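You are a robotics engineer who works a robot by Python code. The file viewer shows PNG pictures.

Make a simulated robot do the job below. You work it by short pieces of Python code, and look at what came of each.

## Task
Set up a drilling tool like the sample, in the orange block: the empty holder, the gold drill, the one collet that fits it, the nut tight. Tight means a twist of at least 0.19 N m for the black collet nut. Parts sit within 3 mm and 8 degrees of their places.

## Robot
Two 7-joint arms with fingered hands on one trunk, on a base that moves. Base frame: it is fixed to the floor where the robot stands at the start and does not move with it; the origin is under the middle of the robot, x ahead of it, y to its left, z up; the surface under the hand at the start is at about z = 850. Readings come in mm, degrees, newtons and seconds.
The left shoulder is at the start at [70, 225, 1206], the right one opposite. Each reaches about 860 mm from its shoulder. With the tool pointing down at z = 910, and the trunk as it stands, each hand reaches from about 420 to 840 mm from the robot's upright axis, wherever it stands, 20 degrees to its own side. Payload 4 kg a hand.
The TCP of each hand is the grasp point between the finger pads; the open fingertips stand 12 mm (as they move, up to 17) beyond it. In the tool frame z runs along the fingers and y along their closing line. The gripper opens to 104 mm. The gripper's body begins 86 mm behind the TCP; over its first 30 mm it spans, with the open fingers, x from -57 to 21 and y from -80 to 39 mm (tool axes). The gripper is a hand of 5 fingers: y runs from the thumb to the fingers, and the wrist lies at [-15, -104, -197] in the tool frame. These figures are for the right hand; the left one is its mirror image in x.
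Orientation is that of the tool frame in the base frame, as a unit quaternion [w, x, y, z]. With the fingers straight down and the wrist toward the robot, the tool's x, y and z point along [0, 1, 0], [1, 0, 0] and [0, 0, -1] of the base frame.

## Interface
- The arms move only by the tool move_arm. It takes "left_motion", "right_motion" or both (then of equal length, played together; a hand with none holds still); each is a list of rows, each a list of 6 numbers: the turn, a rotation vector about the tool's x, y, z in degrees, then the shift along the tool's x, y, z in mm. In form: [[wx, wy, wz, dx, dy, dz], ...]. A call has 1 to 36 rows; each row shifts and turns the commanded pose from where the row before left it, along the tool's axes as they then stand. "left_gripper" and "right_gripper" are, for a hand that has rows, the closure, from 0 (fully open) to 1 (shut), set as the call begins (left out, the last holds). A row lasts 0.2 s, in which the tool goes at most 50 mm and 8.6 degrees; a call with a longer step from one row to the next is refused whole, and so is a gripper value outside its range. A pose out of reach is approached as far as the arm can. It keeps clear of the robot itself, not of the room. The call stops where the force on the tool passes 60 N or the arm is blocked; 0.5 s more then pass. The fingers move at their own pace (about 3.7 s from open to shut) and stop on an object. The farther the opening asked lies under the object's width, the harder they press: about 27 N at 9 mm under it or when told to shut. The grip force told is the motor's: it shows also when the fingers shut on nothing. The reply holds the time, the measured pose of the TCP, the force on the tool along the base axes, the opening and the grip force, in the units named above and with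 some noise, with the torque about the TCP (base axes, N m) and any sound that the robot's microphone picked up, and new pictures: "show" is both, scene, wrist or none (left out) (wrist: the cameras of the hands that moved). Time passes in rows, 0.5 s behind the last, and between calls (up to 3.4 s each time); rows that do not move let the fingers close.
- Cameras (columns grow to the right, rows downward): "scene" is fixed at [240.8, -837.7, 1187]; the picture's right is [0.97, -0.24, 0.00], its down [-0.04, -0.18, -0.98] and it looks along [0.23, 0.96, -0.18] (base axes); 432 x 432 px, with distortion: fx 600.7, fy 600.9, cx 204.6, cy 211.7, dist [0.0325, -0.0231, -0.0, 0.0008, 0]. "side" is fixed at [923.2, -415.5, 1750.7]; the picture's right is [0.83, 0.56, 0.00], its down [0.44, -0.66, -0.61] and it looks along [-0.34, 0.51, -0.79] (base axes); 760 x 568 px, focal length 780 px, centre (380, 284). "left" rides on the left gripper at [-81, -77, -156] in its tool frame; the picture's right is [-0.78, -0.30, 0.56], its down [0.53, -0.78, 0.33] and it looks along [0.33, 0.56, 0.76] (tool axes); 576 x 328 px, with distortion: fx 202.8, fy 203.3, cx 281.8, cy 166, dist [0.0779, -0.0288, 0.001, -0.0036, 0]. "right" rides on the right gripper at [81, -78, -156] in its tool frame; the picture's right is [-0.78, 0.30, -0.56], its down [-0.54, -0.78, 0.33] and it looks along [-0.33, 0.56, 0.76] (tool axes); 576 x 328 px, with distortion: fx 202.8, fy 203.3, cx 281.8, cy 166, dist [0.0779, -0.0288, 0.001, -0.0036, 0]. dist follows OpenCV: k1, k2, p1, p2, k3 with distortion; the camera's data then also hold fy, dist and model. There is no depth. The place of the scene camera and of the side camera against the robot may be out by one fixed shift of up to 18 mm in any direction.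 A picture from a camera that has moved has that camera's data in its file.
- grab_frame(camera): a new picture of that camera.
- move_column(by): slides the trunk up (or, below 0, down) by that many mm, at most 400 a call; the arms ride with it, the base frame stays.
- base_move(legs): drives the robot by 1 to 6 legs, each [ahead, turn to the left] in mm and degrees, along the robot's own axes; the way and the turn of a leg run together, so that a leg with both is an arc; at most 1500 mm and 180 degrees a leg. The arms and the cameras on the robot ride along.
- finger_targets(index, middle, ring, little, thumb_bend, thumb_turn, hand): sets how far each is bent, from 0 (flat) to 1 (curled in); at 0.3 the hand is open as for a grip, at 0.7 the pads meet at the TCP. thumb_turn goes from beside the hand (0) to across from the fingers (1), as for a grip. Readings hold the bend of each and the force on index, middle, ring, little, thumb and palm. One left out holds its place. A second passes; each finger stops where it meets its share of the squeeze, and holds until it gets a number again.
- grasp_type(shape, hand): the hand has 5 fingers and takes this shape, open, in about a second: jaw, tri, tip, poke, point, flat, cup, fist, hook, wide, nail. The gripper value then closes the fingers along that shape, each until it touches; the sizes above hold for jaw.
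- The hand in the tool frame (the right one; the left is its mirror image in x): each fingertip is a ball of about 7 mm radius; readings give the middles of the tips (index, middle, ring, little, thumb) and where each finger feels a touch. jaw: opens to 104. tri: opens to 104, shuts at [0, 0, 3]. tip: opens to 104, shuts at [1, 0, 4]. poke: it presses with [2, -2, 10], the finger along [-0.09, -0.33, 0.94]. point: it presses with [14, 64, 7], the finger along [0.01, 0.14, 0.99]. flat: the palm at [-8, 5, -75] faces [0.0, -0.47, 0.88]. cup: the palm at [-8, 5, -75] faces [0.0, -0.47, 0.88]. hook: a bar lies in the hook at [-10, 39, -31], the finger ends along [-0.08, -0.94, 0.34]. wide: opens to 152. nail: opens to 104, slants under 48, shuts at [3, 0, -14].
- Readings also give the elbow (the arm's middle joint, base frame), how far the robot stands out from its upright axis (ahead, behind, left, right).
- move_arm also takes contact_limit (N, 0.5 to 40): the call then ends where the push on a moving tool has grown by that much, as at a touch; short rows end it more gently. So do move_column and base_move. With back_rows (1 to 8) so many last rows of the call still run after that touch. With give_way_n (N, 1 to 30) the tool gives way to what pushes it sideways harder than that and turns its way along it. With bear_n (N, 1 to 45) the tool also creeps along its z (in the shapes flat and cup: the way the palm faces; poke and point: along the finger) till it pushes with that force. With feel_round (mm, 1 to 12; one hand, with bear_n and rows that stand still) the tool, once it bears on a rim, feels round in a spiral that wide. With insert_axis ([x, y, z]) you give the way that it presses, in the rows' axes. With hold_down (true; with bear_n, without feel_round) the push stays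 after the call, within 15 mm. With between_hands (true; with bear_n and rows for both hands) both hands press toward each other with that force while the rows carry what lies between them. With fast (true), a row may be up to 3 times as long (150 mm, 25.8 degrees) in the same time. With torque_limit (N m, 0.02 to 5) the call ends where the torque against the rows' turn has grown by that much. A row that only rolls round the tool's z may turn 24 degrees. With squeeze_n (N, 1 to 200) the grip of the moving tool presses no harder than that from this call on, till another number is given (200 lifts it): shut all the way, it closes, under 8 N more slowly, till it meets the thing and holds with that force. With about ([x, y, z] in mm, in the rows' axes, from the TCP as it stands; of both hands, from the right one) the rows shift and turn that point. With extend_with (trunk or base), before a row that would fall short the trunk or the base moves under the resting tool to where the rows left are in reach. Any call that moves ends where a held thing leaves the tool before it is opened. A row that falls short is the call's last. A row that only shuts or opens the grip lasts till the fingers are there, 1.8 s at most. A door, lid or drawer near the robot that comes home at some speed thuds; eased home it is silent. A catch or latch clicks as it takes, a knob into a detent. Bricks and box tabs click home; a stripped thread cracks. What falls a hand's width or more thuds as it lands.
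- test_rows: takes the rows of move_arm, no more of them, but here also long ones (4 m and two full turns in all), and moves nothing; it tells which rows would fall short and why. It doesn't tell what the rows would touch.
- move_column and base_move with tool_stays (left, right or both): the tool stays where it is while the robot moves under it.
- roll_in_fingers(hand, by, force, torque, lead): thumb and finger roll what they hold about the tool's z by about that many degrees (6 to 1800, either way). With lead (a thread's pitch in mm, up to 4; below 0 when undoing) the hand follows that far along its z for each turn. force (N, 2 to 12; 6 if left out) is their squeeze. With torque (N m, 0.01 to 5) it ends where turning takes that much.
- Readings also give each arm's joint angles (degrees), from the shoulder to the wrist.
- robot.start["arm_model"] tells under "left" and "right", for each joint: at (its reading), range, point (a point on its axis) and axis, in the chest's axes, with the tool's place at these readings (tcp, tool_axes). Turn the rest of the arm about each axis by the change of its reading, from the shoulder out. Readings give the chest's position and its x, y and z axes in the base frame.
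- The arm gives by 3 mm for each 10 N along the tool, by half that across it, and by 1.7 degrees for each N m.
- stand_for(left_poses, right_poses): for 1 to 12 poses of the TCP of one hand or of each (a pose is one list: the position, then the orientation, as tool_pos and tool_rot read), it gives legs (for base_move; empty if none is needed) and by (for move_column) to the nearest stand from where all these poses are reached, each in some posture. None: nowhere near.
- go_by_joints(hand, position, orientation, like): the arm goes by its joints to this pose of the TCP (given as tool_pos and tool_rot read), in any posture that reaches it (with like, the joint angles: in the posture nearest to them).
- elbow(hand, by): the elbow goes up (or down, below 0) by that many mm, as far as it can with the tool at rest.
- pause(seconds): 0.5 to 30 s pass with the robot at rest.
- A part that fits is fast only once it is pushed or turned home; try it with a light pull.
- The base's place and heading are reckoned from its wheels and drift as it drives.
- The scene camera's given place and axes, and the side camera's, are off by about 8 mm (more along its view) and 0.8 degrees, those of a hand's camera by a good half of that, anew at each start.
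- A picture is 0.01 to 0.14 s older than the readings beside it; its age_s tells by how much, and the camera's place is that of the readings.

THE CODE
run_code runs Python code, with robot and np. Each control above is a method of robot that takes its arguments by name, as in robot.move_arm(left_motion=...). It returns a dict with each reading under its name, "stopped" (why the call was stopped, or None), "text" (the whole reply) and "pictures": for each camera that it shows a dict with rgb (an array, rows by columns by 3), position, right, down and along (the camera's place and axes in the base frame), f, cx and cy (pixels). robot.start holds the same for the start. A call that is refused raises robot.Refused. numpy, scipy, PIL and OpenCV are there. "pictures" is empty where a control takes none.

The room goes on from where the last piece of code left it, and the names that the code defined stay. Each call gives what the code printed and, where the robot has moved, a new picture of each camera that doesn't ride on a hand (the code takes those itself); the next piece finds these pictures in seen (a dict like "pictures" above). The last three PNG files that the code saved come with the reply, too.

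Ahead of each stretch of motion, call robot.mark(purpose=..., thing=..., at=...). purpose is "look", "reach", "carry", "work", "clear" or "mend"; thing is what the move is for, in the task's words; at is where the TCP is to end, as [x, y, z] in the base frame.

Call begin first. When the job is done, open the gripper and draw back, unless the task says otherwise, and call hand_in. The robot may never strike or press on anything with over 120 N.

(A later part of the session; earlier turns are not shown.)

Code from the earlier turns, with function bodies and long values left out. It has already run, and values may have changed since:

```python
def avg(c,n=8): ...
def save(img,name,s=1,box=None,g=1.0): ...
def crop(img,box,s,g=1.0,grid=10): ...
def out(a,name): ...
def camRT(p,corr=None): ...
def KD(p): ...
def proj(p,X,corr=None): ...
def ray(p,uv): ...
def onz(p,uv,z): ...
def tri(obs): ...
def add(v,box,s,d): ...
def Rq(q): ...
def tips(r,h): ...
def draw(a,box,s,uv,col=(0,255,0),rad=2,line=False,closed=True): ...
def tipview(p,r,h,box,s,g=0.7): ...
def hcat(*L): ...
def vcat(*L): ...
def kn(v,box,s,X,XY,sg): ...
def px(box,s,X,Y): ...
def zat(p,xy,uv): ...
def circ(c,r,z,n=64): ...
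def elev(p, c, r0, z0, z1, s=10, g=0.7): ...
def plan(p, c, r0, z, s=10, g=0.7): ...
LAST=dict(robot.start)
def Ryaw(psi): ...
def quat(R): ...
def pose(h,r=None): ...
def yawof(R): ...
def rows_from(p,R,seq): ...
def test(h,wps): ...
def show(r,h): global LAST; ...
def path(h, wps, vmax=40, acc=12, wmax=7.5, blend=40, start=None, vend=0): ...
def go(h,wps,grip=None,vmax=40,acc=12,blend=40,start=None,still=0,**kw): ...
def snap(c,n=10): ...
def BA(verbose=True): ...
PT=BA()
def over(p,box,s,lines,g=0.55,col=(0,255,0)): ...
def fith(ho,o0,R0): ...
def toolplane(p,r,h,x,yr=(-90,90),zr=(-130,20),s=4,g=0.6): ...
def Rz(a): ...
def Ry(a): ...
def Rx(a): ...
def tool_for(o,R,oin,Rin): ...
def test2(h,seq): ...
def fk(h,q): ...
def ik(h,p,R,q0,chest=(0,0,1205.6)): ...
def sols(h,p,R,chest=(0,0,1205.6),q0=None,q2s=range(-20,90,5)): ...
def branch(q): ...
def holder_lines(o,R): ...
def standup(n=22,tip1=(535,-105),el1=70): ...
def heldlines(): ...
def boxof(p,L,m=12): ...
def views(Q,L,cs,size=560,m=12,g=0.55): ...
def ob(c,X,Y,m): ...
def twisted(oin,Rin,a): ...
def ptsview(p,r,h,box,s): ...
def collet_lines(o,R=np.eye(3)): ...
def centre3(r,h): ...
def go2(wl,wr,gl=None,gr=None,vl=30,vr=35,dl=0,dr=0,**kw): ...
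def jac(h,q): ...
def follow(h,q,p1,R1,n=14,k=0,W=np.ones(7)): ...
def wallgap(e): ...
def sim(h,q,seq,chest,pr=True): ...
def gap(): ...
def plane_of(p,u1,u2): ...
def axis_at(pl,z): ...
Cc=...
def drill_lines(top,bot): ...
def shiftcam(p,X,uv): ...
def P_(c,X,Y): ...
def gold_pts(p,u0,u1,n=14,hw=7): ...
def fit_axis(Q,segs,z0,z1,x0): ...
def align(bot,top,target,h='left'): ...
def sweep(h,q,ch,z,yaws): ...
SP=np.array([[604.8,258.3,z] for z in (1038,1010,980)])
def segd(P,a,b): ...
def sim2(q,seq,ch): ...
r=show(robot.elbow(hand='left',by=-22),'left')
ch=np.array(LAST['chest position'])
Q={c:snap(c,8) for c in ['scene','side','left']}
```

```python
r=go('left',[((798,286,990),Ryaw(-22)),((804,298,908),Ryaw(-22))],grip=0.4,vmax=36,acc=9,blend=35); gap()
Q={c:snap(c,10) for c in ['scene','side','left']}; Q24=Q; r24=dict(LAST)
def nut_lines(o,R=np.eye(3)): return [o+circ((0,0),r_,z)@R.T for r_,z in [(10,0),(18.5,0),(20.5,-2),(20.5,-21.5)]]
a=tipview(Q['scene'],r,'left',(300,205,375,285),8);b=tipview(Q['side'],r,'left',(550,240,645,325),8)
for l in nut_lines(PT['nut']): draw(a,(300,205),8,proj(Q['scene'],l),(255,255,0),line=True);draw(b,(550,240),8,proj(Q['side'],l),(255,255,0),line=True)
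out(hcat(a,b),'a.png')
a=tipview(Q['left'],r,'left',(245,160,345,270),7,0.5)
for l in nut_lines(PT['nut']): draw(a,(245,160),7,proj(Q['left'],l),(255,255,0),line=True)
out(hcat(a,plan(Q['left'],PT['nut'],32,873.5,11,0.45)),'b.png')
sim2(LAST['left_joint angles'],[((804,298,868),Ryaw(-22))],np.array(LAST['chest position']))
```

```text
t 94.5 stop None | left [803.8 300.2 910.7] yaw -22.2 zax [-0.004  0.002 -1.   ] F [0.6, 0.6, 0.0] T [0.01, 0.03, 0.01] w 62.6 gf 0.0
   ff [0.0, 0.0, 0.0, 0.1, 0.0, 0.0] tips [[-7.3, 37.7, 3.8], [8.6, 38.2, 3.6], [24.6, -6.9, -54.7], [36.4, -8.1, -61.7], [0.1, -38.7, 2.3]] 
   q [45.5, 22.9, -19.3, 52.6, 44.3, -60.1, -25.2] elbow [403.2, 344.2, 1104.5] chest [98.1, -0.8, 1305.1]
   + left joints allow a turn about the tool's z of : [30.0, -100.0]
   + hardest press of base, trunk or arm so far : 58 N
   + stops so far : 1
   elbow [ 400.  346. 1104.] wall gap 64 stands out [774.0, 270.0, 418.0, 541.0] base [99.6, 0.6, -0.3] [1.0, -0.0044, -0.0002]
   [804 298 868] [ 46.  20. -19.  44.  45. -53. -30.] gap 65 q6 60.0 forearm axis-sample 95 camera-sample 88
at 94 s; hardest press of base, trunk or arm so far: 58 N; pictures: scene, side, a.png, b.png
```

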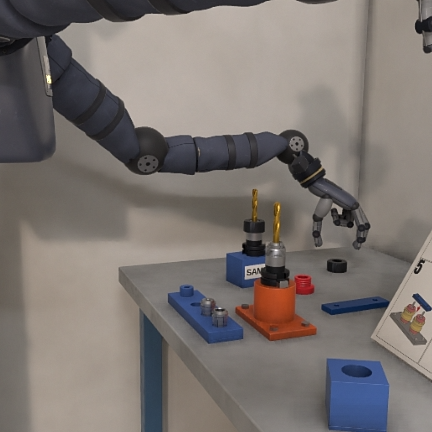

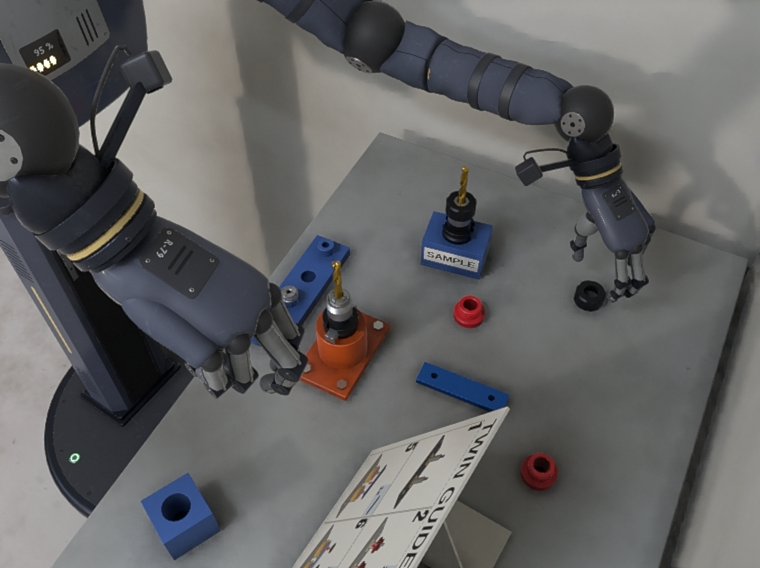

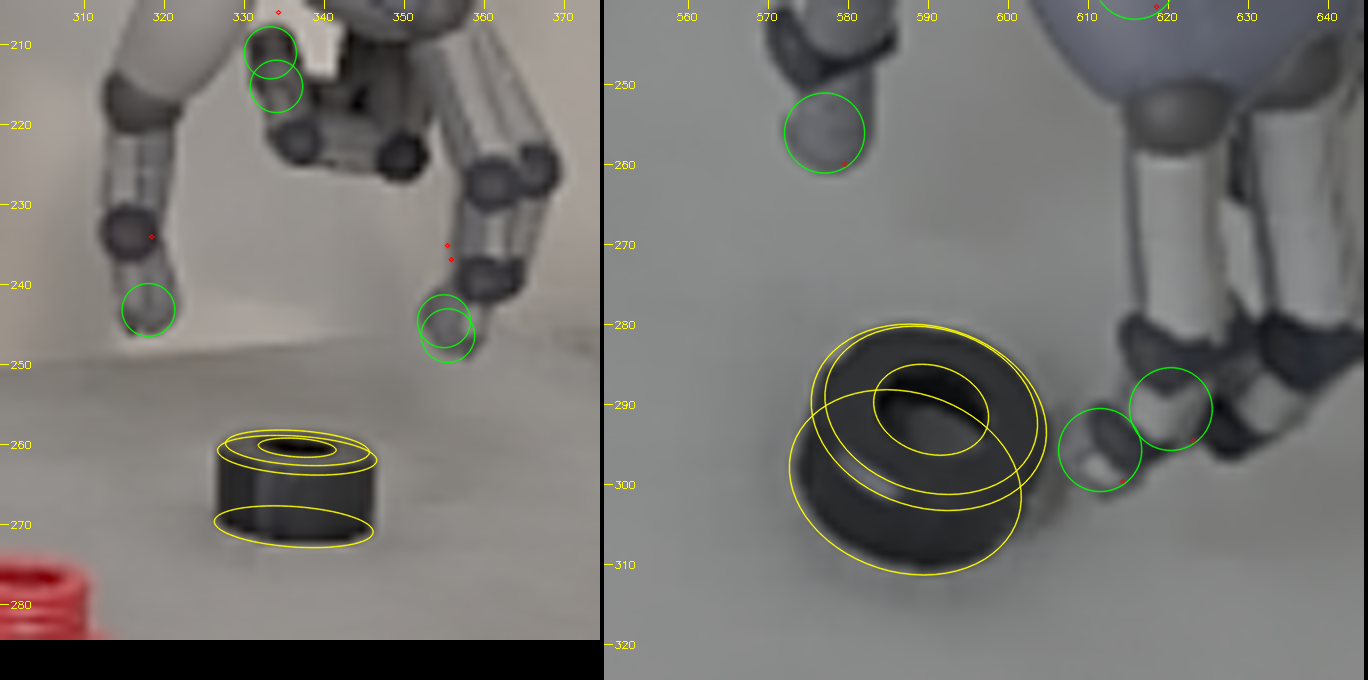

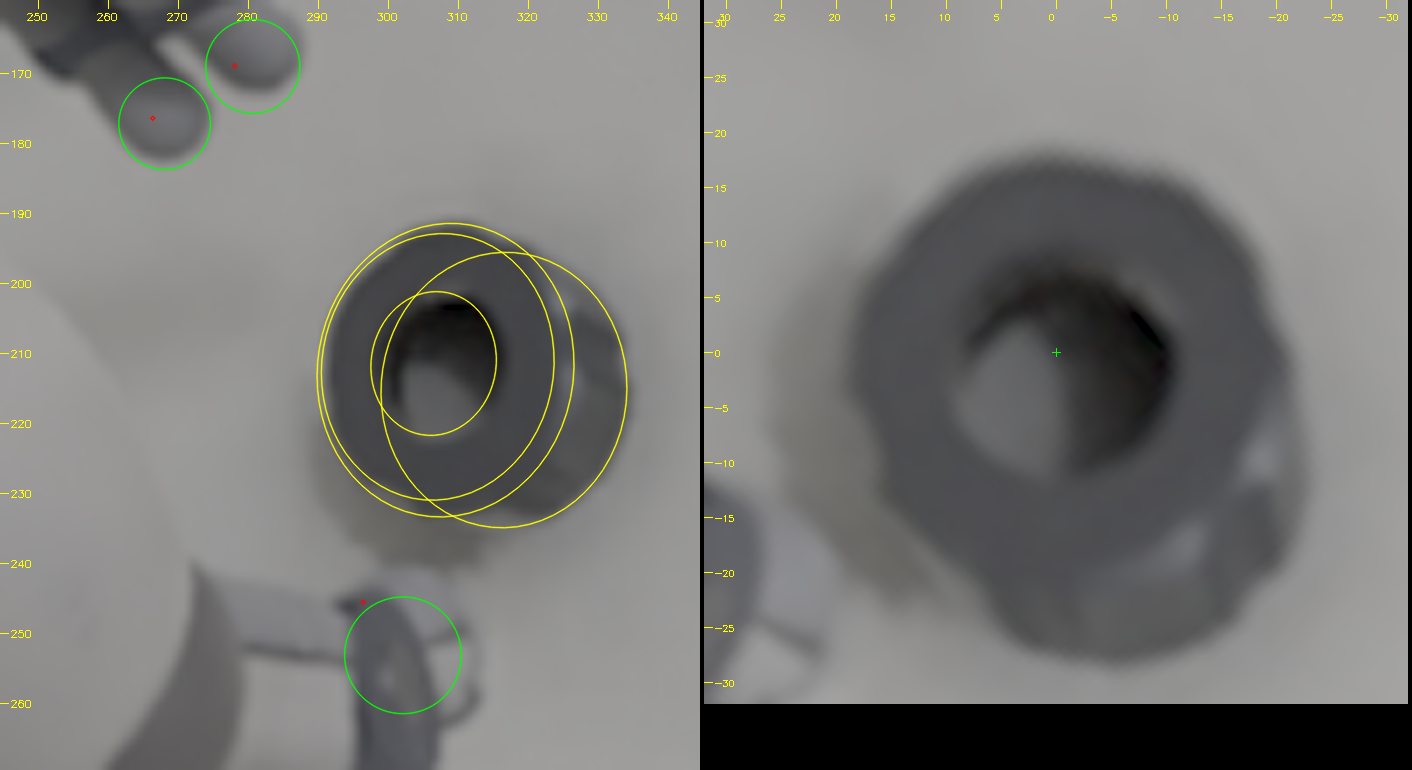

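```python
p_,R_=pose('left')
r=go('left',[((803.3,297.2,868),Ryaw(-22))],grip=0.5,vmax=12,acc=5); gap()
r=show(robot.move_arm(left_motion=[[0]*6]*2,left_gripper=0.71,squeeze_n=9),'left'); print(centre3(r,'left'),r['left_bend'])
Q={c:snap(c,10) for c in ['scene','side','left']}; Q25=Q; r25=dict(LAST)
BX=views(Q,nut_lines(PT['nut']),['scene','side','left'],520,m=16)
```

```text
t 96.1 stop None | left [803.8 297.3 868.3] yaw -21.8 zax [ 0.003  0.002 -1.   ] F [0.1, -0.6, 0.5] T [0.0, 0.0, 0.03] w 51.9 gf 0.1
   ff [0.1, 0.1, 0.0, 0.0, 0.0, 0.1] tips [[-8.9, 32.4, 4.5], [9.2, 32.6, 3.3], [24.6, -7.1, -55.2], [37.1, -9.0, -61.6], [0.3, -33.7, 2.8]] 
   q [44.7, 20.6, -19.1, 45.5, 44.8, -53.4, -29.2] elbow [403.3, 333.3, 1095.7] chest [98.1, -0.8, 1305.1]
   + left joints allow a turn about the tool's z of : [20.0, -90.0]
   + hardest press of base, trunk or arm so far : 58 N
   + stops so far : 1
   elbow [ 400.  334. 1097.] wall gap 77 stands out [772.0, 270.0, 405.0, 541.0] base [99.6, 0.6, -0.3] [1.0, -0.0044, -0.0002]
t 97.8 stop None | left [803.8 297.4 868.3] yaw -21.8 zax [ 0.003  0.002 -1.   ] F [-0.1, 0.8, 0.0] T [0.0, 0.02, -0.04] w 34.3 gf 8.7
   ff [4.3, 4.2, 0.0, 0.1, 8.4, 0.0] tips [[-8.3, 23.0, 4.0], [8.9, 24.2, 4.5], [25.2, -6.7, -60.8], [35.9, -8.1, -67.1], [-0.4, -25.5, 3.4]] 
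   q [44.7, 20.6, -19.1, 45.6, 44.8, -53.4, -29.1] elbow [403.3, 333.3, 1095.7] chest [98.2, -0.8, 1305.1]
   + left_mean force : [-0.07, -0.01, -0.08]
   + left_touch : [[-7.7, 18.9, 3.8], [7.4, 18.6, 3.9], None, None, [0.4, -20.5, 3.2]]
   + right_mean force : [0.02, -0.01, 0.05]
   + left joints allow a turn about the tool's z of : [20.0, -90.0]
   + hardest press of base, trunk or arm so far : 58 N
   + stops so far : 1
(array([ 2. , -0.2]), np.float64(25.4)) [0.57, 0.57, 0.99, 1.0, 0.56, 1.0]
{'scene': ((310, 242, 362, 288), 10), 'side': ((556, 263, 620, 327), 8), 'left': ((246, 165, 330, 249), 6)} x offsets [   0  524 1040 1548]
at 98 s; hardest press of base, trunk or arm so far: 58 N; pictures: scene, side, a.png, b.png
```

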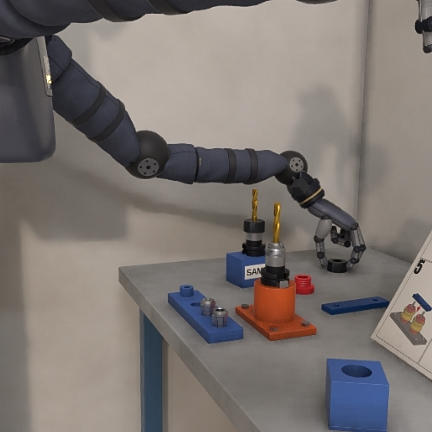

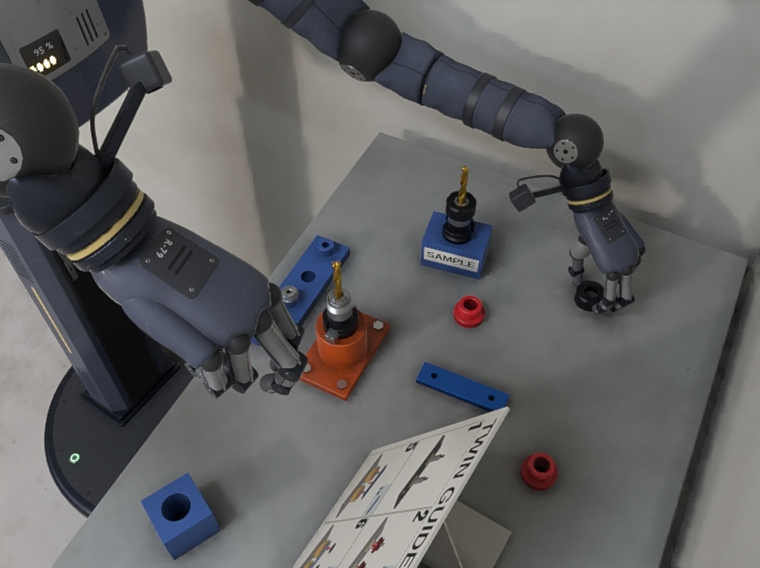

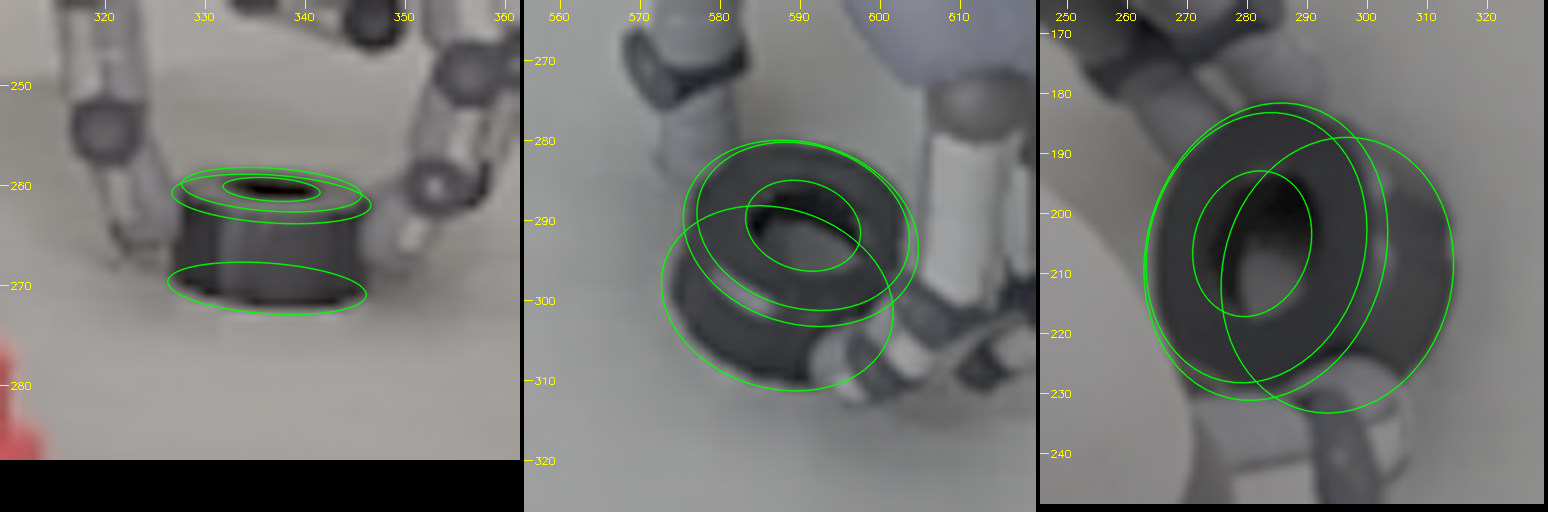

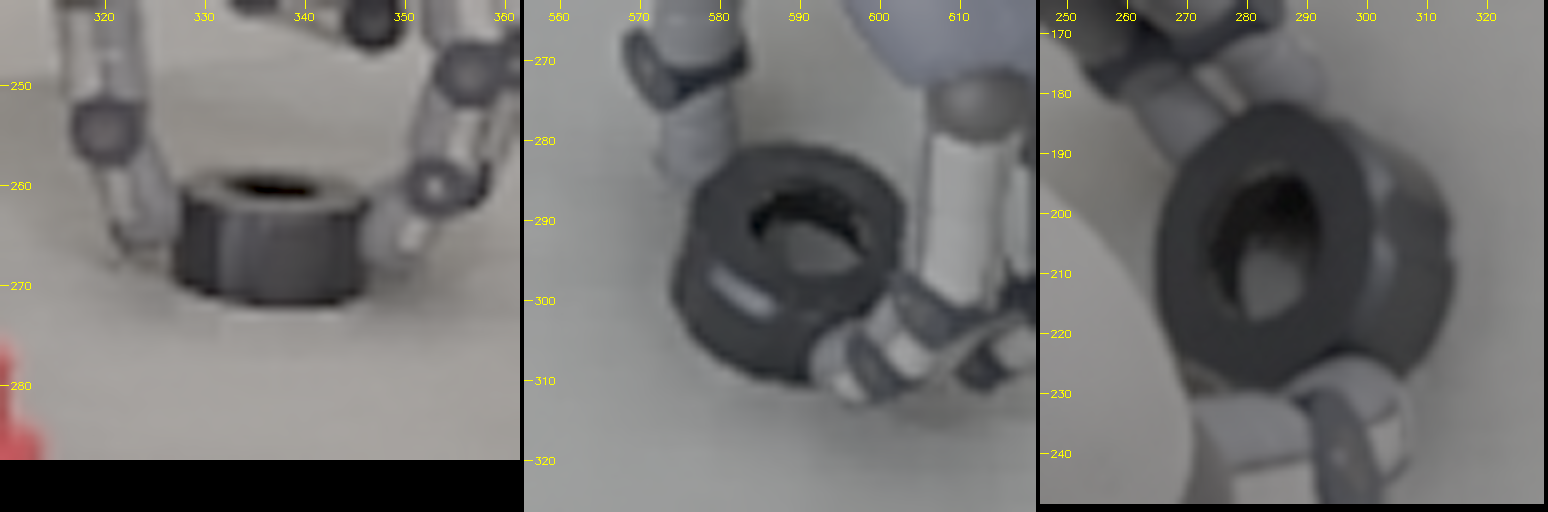

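```python
p_,R_=pose('left')
robot.mark(purpose='carry',thing='the black collet nut',at=[564.7,30.8,990.])
r=go('left',[(p_+[0,0,14],R_)],vmax=6,acc=3); c,rad=centre3(r,'left'); print(c,rad)
if abs(c[0])<3.5 and r['left_finger forces'][4]>5 and not r['stopped']:
    r=go('left',[((798,288,985),Ryaw(-22)),((665,31,1082),Ryaw(-10))],vmax=30,acc=7,blend=40); gap(); print(centre3(r,'left'))
    if not r['stopped'] and r['left_finger forces'][4]>5:
        r=show(robot.base_move(legs=[[-100,0]]),'left'); gap()
Q={c:snap(c,10) for c in ['scene','side','left','right']}; Q26=Q; r26=dict(LAST)
def nut_lines(o,R=np.eye(3)): return [o+circ((0,0),r_,z)@R.T for r_,z in [(10,0),(18,0),(20,-2),(20,-21)]]
nin=np.array([0.2,-0.5,-4.8])
def nutnow():
    p_,R_=pose('left'); return nut_lines(p_+R_@nin,R_@np.diag([1,-1,-1]))
BX=views(Q,nutnow()+drill_lines(Cc+[0,0,63.7],Cc)+[circ(Cc,15,977.3)],['scene','side','left','right'],600,m=10)
```

```text
t 98.9 stop None | left [804.  295.7 880.6] yaw -21.8 zax [ 0.003  0.002 -1.   ] F [-0.3, 0.0, -1.8] T [0.0, 0.03, -0.01] w 34.1 gf 8.8
   ff [4.2, 4.4, 0.1, 0.0, 8.2, 0.0] tips [[-8.3, 23.0, 4.0], [8.9, 24.2, 4.5], [24.7, -5.9, -65.4], [37.5, -4.9, -71.0], [-0.4, -25.5, 3.4]] 
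   q [44.6, 21.4, -19.1, 48.4, 44.3, -55.5, -27.4] elbow [401.9, 338.7, 1098.0] chest [98.4, -0.8, 1305.1]
   + left_touch : [[-6.6, 18.5, 3.9], [8.2, 18.6, 4.1], None, None, [0.4, -21.3, 3.3]]
   + left joints allow a turn about the tool's z of : [20.0, -100.0]
   + hardest press of base, trunk or arm so far : 58 N
   + stops so far : 1
[ 2.  -0.2] 25.4
t 102.9 stop None | left [ 663.4   34.5 1081.9] yaw -10.4 zax [ 0.     0.003 -1.   ] F [0.4, -0.9, -1.4] T [0.0, -0.02, -0.01] w 33.5 gf 9.0
   ff [4.0, 3.7, 0.0, 0.0, 7.9, 0.0] tips [[-8.3, 23.0, 4.0], [9.5, 23.7, 3.9], [25.2, -3.7, -66.3], [37.5, -4.9, -71.0], [-0.4, -25.5, 3.4]] 
   q [49.2, 12.8, -42.9, 104.2, 22.7, -99.9, 38.8] elbow [425.7, 284.9, 1102.3] chest [98.2, -0.9, 1304.9]
   + left_touch : [[-7.3, 18.9, 3.4], [7.8, 18.9, 3.1], None, None, [0.3, -21.4, 3.3]]
   + left joints allow a turn about the tool's z of : [190.0, -30.0]
   + hardest press of base, trunk or arm so far : 58 N
   + stops so far : 1
   elbow [ 423.  284. 1104.] wall gap 130 stands out [636.0, 270.0, 355.0, 541.0] base [99.6, 0.6, -0.3] [1.0, -0.0044, -0.0003]
(array([ 1.5, -0.3]), np.float64(25.3))
t 104.5 stop None | left [ 560.2   35.4 1084. ] yaw -10.3 zax [ 0.004  0.001 -1.   ] F [-0.4, 0.7, -1.2] T [0.01, 0.0, 0.02] w 34.0 gf 9.4
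   ff [4.1, 4.4, 0.0, 0.1, 8.3, 0.1] tips [[-8.3, 23.0, 4.0], [8.0, 23.7, 4.8], [25.2, -3.7, -66.3], [37.5, -4.9, -71.0], [-0.4, -25.5, 3.4]] 
   q [49.2, 12.8, -42.8, 104.2, 22.7, -99.9, 38.7] elbow [322.6, 286.6, 1104.5] chest [-5.2, -0.8, 1305.2]
   + left_touch : [[-7.1, 17.9, 4.2], [6.6, 19.0, 4.4], None, None, [0.8, -21.5, 2.0]]
   + hardest press of base, trunk or arm so far : 58 N
   + stops so far : 1
   elbow [ 320.  284. 1104.] wall gap 116 stands out [632.0, 270.0, 355.0, 541.0] base [-0.5, 5.4, -0.2] [1.0, -0.0045, 0.0033]
{'scene': ((250, 163, 296, 258), 6), 'side': ((305, 212, 361, 317), 5), 'left': ((255, 173, 355, 244), 6), 'right': ((38, 83, 112, 161), 7)} x offsets [   0  280  564 1168 1690]
at 104 s; hardest press of base, trunk or arm so far: 58 N; pictures: scene, side, a.png, b.png
```

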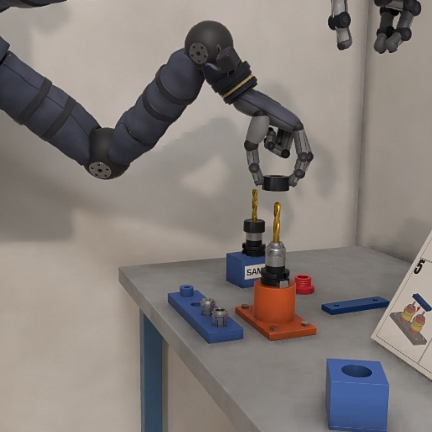

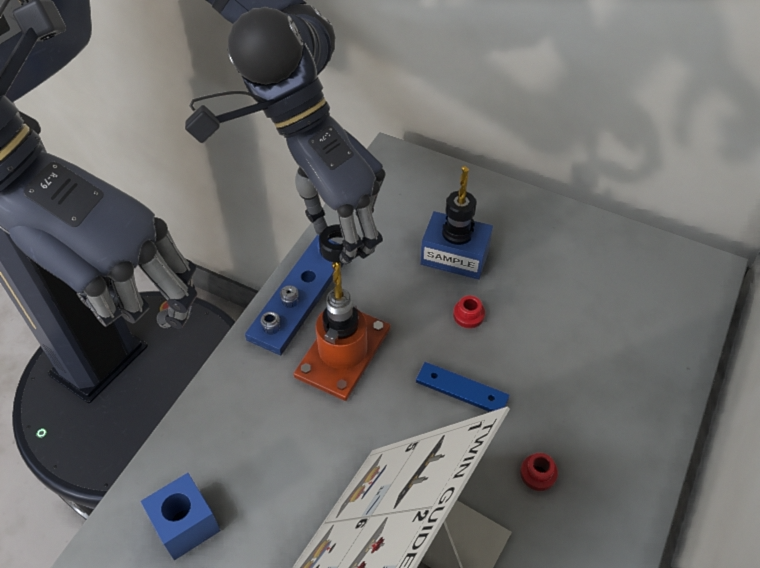

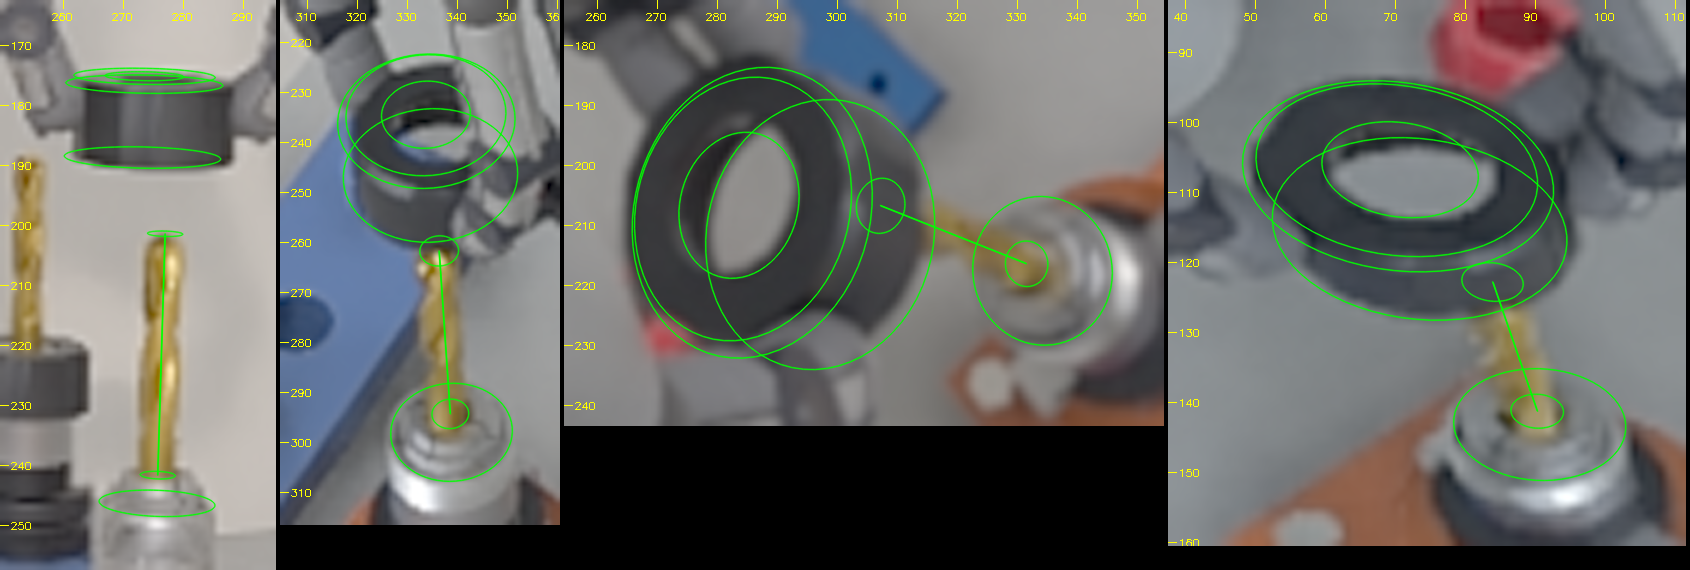

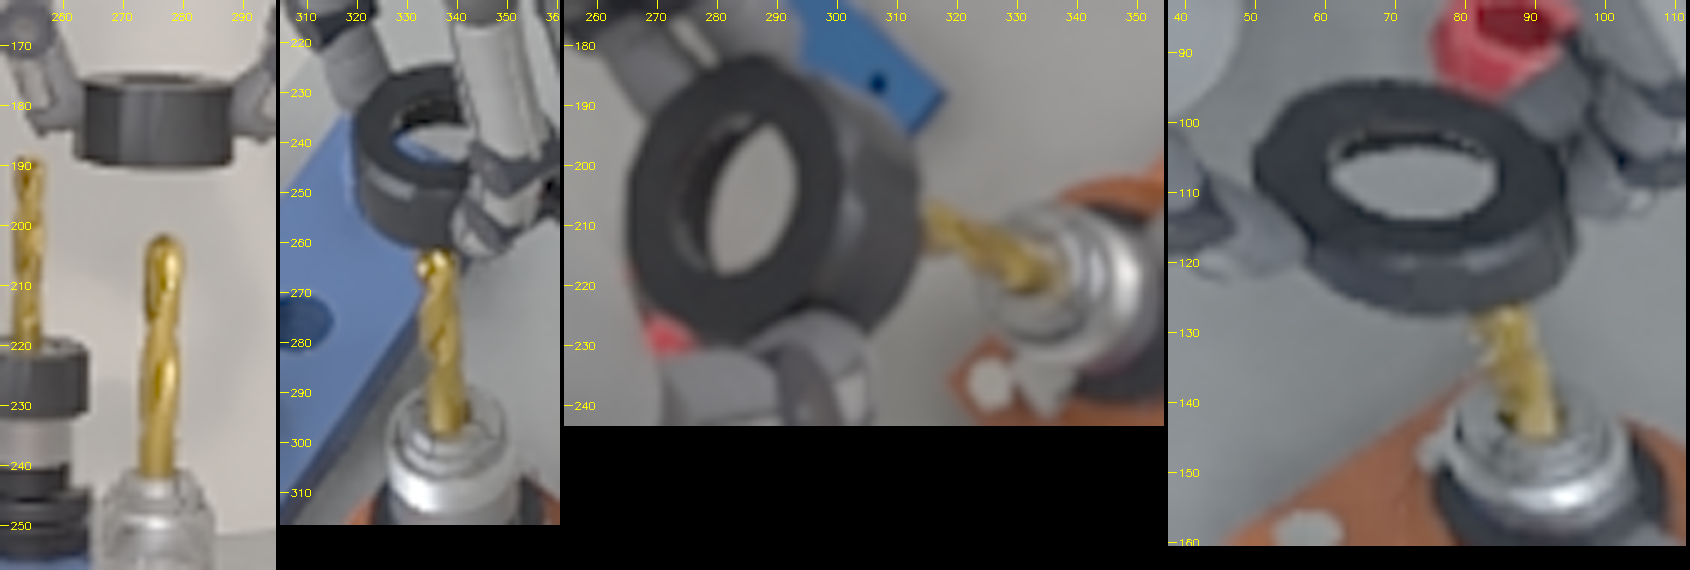

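```python
p_,R_=pose('left'); d=np.array([1.8,-3.7,0])
r=go('left',[(p_+d+[0,0,-14],Ryaw(-9)),(p_+d+[0,0,-81],Ryaw(12))],vmax=14,acc=5,blend=6); gap()
Q={c:snap(c,10) for c in ['scene','side','left','right']}; Q27=Q; r27=dict(LAST)
BX=views(Q,nutnow()+drill_lines(Cc+[0,0,63.7],Cc)[:1]+[circ(Cc,15.7,948)],['scene','side','left','right'],600,m=8)
out(hcat(elev(Q['scene'],Cc,30,945,1020,9),elev(Q['side'],Cc,30,945,1020,9),elev(Q['left'],Cc,30,945,1020,9)),'c.png')
```

```text
t 106.7 stop None | left [ 565.2   30.2 1001.5] yaw 11.9 zax [-0.004 -0.002 -1.   ] F [-0.2, 0.3, -1.3] T [-0.01, -0.01, 0.0] w 33.7 gf 8.8
   ff [4.2, 3.9, 0.0, 0.1, 8.0, 0.0] tips [[-8.3, 23.0, 4.0], [9.8, 24.5, 3.3], [25.2, -3.7, -66.3], [37.5, -4.9, -71.0], [-0.4, -25.5, 3.4]] 
   q [44.0, 9.9, -50.8, 97.5, 7.8, -100.4, 60.7] elbow [307.5, 264.5, 1079.9] chest [-1.0, -1.4, 1305.4]
   + left_touch : [[-6.5, 18.3, 3.9], [8.6, 18.6, 4.4], None, None, [1.4, -21.3, 3.3]]
   + left joints allow a turn about the tool's z of : [180.0, -30.0]
   + hardest press of base, trunk or arm so far : 58 N
   + stops so far : 1
   elbow [ 306.  265. 1079.] wall gap 134 stands out [636.0, 270.0, 335.0, 541.0] base [-0.2, 5.4, -0.2] [1.0, -0.0045, -0.0002]
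{'scene': ((254, 192, 297, 275), 7), 'side': ((312, 250, 362, 329), 7), 'left': ((233, 174, 334, 241), 5), 'right': ((59, 112, 111, 166), 11)} x offsets [   0  305  659 1168 1744]
at 107 s; hardest press of base, trunk or arm so far: 58 N; pictures: scene, side, a.png, b.png, c.png
```

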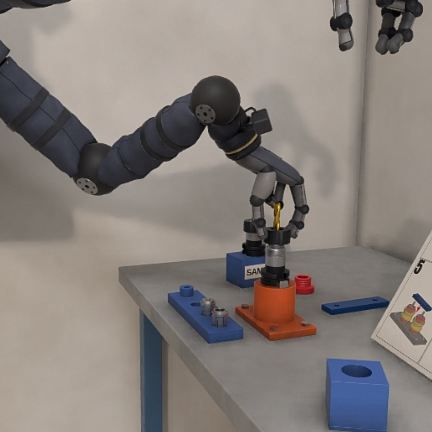

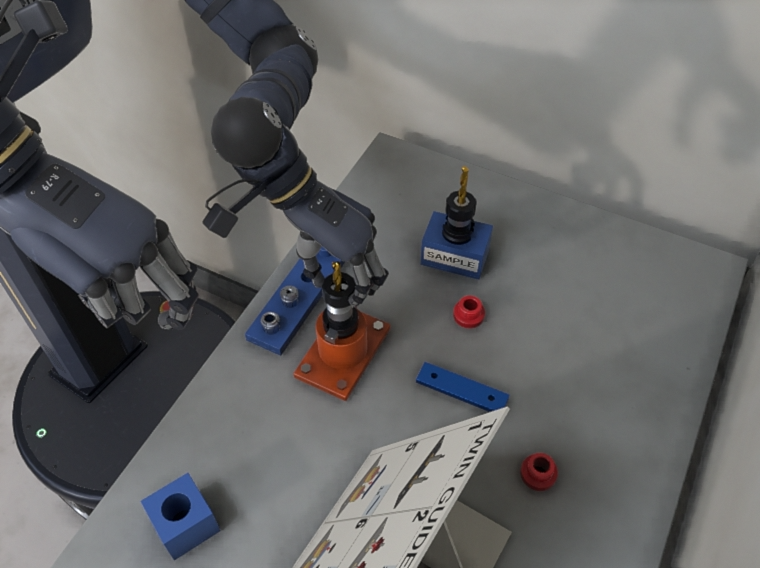

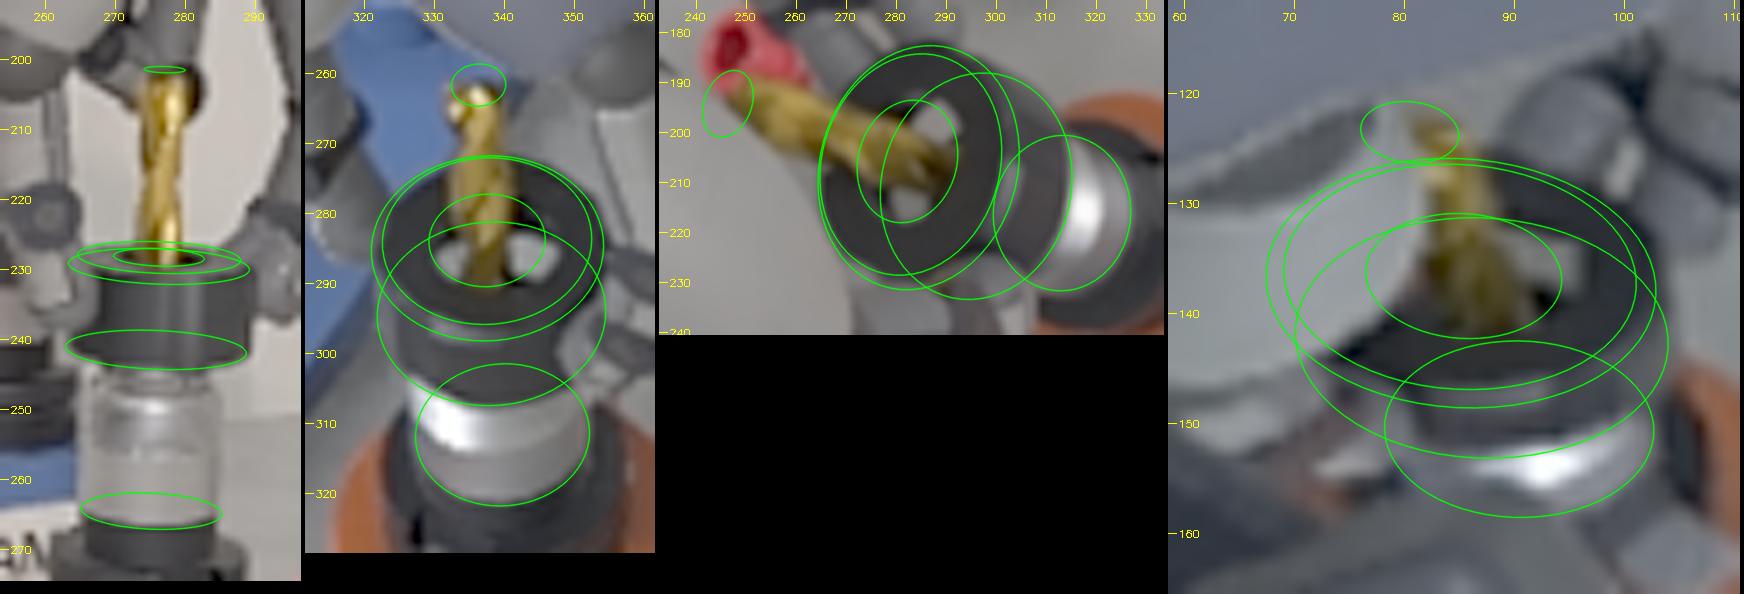

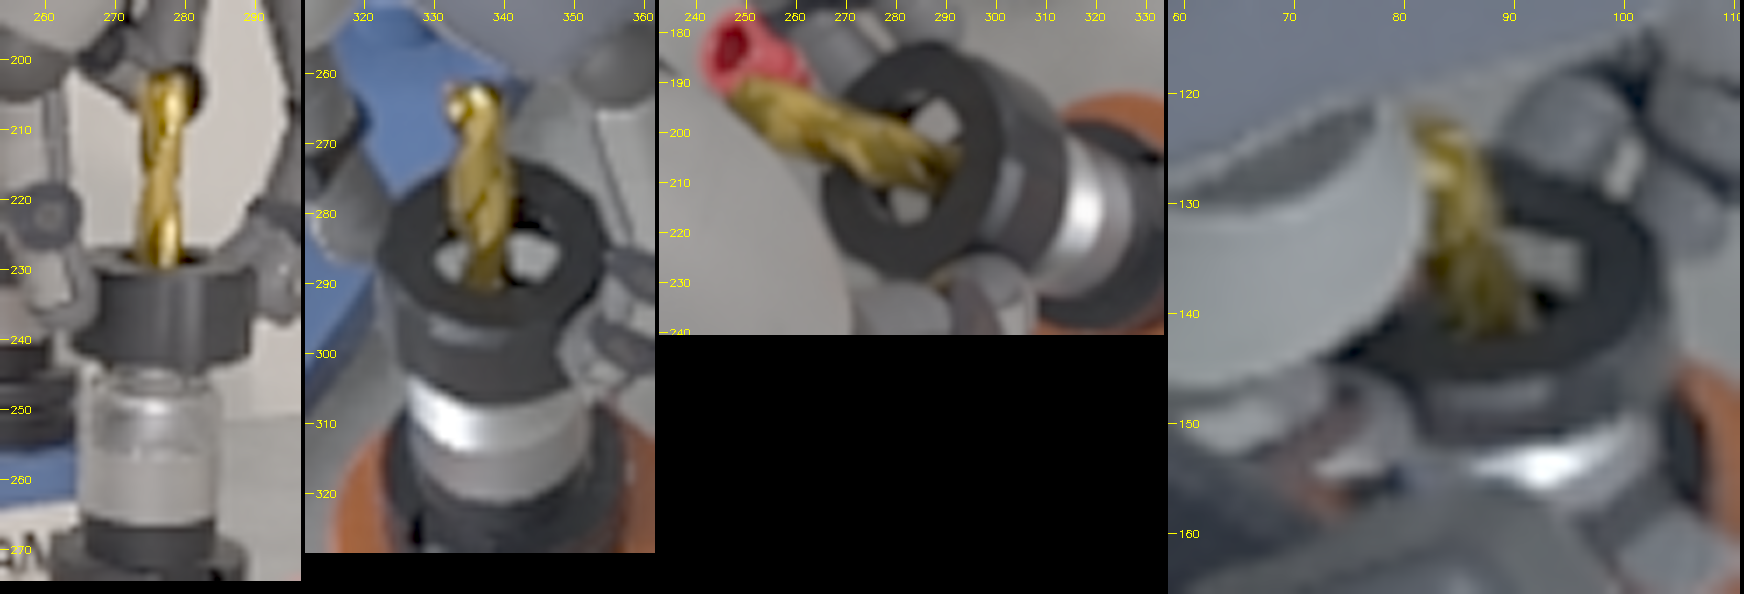

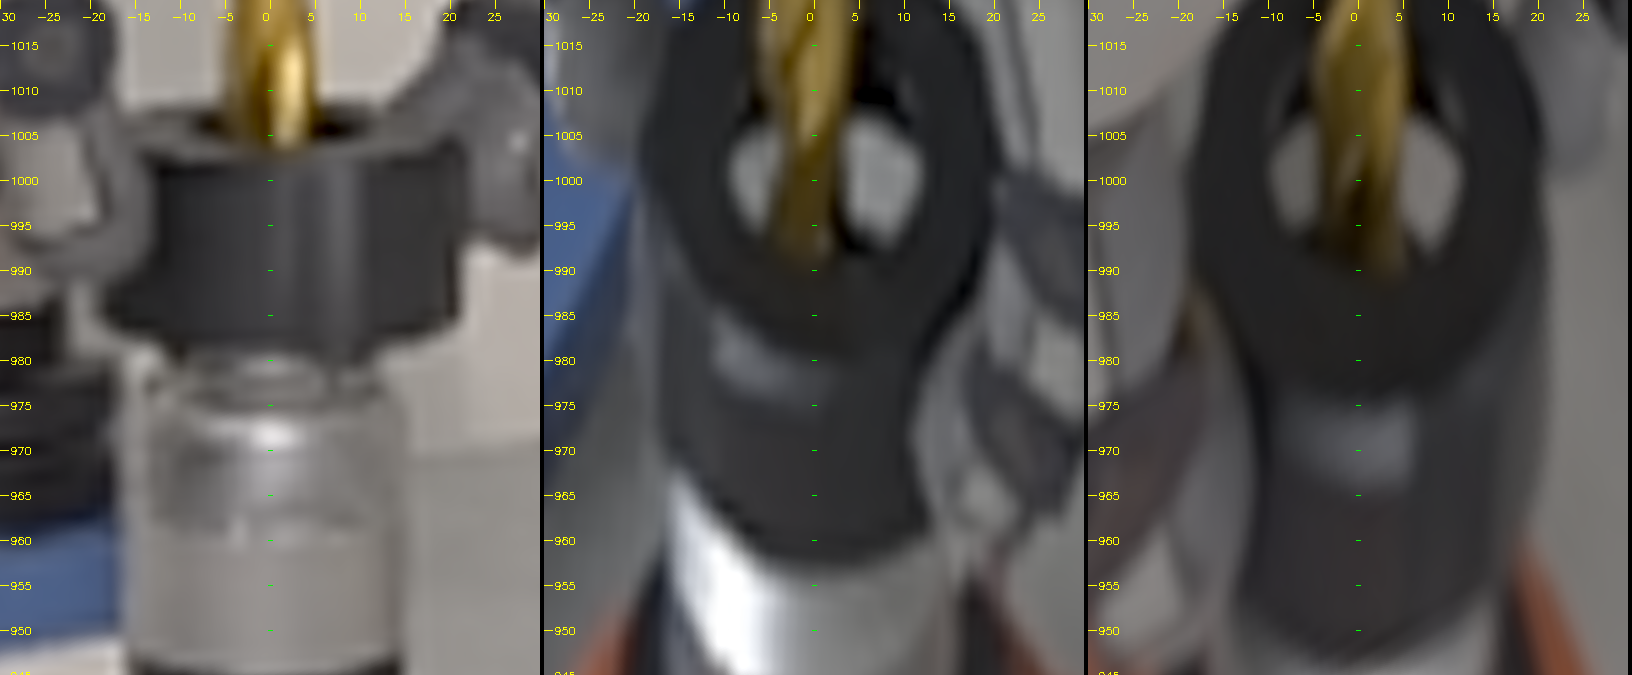

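```python
p_,R_=pose('left'); d=np.array([-1.85,-0.45,0])
seq=[(p_+d*0.6+[0,0,-1],R_),(p_+d+[0,0,-3],R_)]+[(p_+d+[0,0,-z],R_) for z in np.arange(5,20,1.5)]
r=show(robot.move_arm(left_motion=rows_from(p_,R_,seq),contact_limit=3.5),'left')
def look(name='c.png'):
    global Q
    Q={c:snap(c,8) for c in ['scene','side','left']}
    out(hcat(elev(Q['scene'],Cc,30,940,1015,9),elev(Q['side'],Cc,30,940,1015,9),elev(Q['left'],Cc,30,940,1015,9)),name)
look()
```

```text
t 109.5 stop stopped in row 12 (left hand): the force on the tool changed by as much as was asked; the commanded pose now lies on the row's line, as far along as the tool got | left [564.4  30.7 986.7] yaw 11.9 zax [-0.004 -0.002 -1.   ] F [0.1, -0.3, 0.3] T [0.01, -0.01, 0.01] w 34.6 gf 9.2
   ff [4.7, 4.0, 0.0, 0.0, 8.4, 0.0] tips [[-8.3, 23.0, 4.0], [9.8, 24.5, 3.3], [25.2, -3.7, -66.3], [37.5, -4.9, -71.0], [-0.4, -25.5, 3.4]] 
   q [42.6, 10.1, -51.4, 96.9, 6.9, -98.6, 61.2] elbow [300.3, 265.9, 1071.4] chest [-1.2, -1.5, 1305.4]
   + left_touch : [[-7.6, 17.5, 3.8], [7.6, 19.1, 3.9], None, None, [1.3, -20.4, 2.9]]
   + left joints allow a turn about the tool's z of : [180.0, -30.0]
   + hardest press of base, trunk or arm so far : 58 N
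   + stops so far : 1
   + stopped in row 12 (left hand) : the force on the tool changed by as much as was asked; the commanded pose now lies on the row's line, as far along as the tool got
at 109 s; hardest press of base, trunk or arm so far: 58 N; pictures: scene, side, c.png
```

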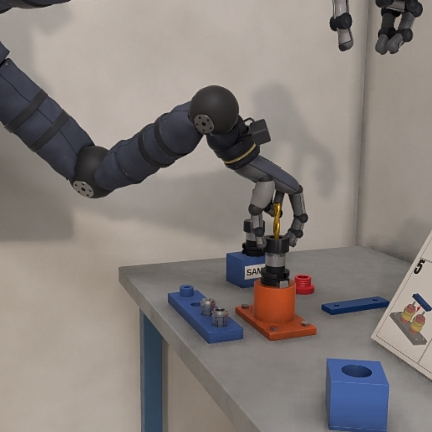

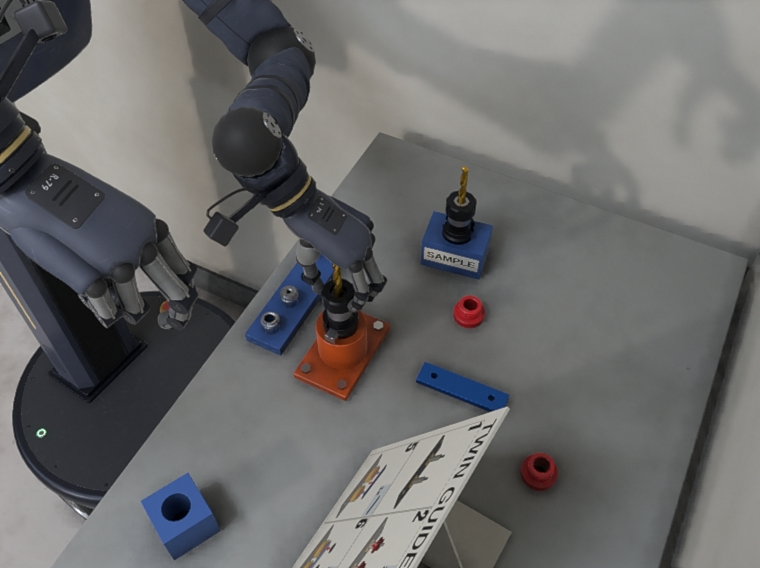

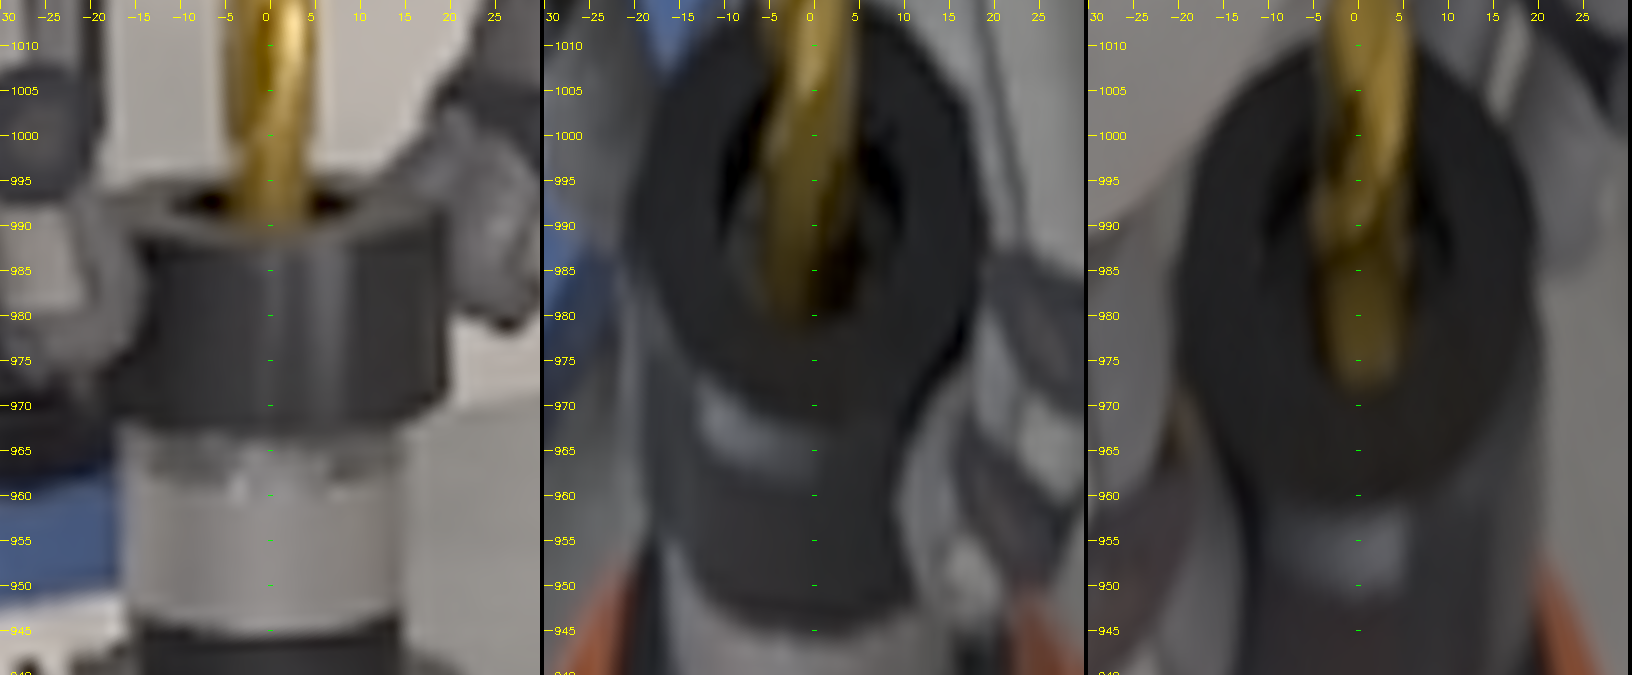

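```python
def predict(y1):
    ch=np.array(LAST['chest position']);q=np.array(LAST['left_joint angles']);a,B,_=fk('left',q)
    tr=follow('left',q,a,B@Rz(yawof(pose('left')[1])-y1),n=20);g=min(wallgap(fk('left',x)[2][3]+ch) for x in tr)
    print('   predicted gap',round(g),'end q',tr[-1].round(0),'max q6',np.abs(tr[:,5]).max().round(0));return g
g=predict(-118)
t=robot.test_rows(left_motion=[[0,0,13,0,0,0]]*10)['text'];print(t[:200])
def turnrows(total,step,lead=0):
    n=int(np.ceil(abs(total)/step))+1;v=np.ones(n);v[0]=v[-1]=0.5;v*=total/v.sum()
    return [[0,0,float(a),0,0,float(lead*a/360)] for a in v]
if g>35 and t.startswith('every'):
    robot.mark(purpose='work',thing='the black collet nut',at=[564.4,30.7,981.])
    r=show(robot.move_arm(left_motion=turnrows(130,11),bear_n=3,torque_limit=0.25),'left'); gap()
    look()
```

```text
predicted gap 54 end q [ 62.  12. -55.  57.  89. -91. -81.] max q6 95.0
every row is in reach
left fingertips at the last pose, as now bent (base frame): [[545.0, 15.0, 984.0], [560.0, 5.0, 984.0], [588.0, 23.0, 1054.0], [599.0, 18.0, 1059.0], [576.0, 54.0, 985.0]]
t 112.6 stop None | left [562.4  31.9 986.7] yaw -117.9 zax [-0.006  0.001 -1.   ] F [-1.4, 0.3, 1.0] T [0.03, -0.04, 0.01] w 34.5 gf 8.6
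   ff [4.4, 4.1, 0.0, 0.0, 8.8, 0.0] tips [[-8.3, 23.0, 4.0], [9.8, 24.5, 3.3], [25.2, -3.7, -66.3], [37.5, -4.9, -71.0], [-0.4, -25.5, 3.4]] 
   q [61.4, 12.1, -53.7, 57.4, 87.6, -91.9, -80.8] elbow [362.8, 277.0, 1157.6] chest [-2.1, 0.4, 1305.7]
   + left_touch : [[-7.3, 19.2, 3.8], [7.3, 18.5, 4.5], None, None, [1.2, -20.7, 2.8]]
   + left joints allow a turn about the tool's z of : [50.0, -160.0]
   + hardest press of base, trunk or arm so far : 58 N
   + stops so far : 1
   elbow [ 360.  279. 1160.] wall gap 127 stands out [687.0, 270.0, 360.0, 541.0] base [-0.2, 5.4, -0.1] [1.0, -0.0043, 0.0004]
at 113 s; hardest press of base, trunk or arm so far: 58 N; pictures: scene, side, c.png
```

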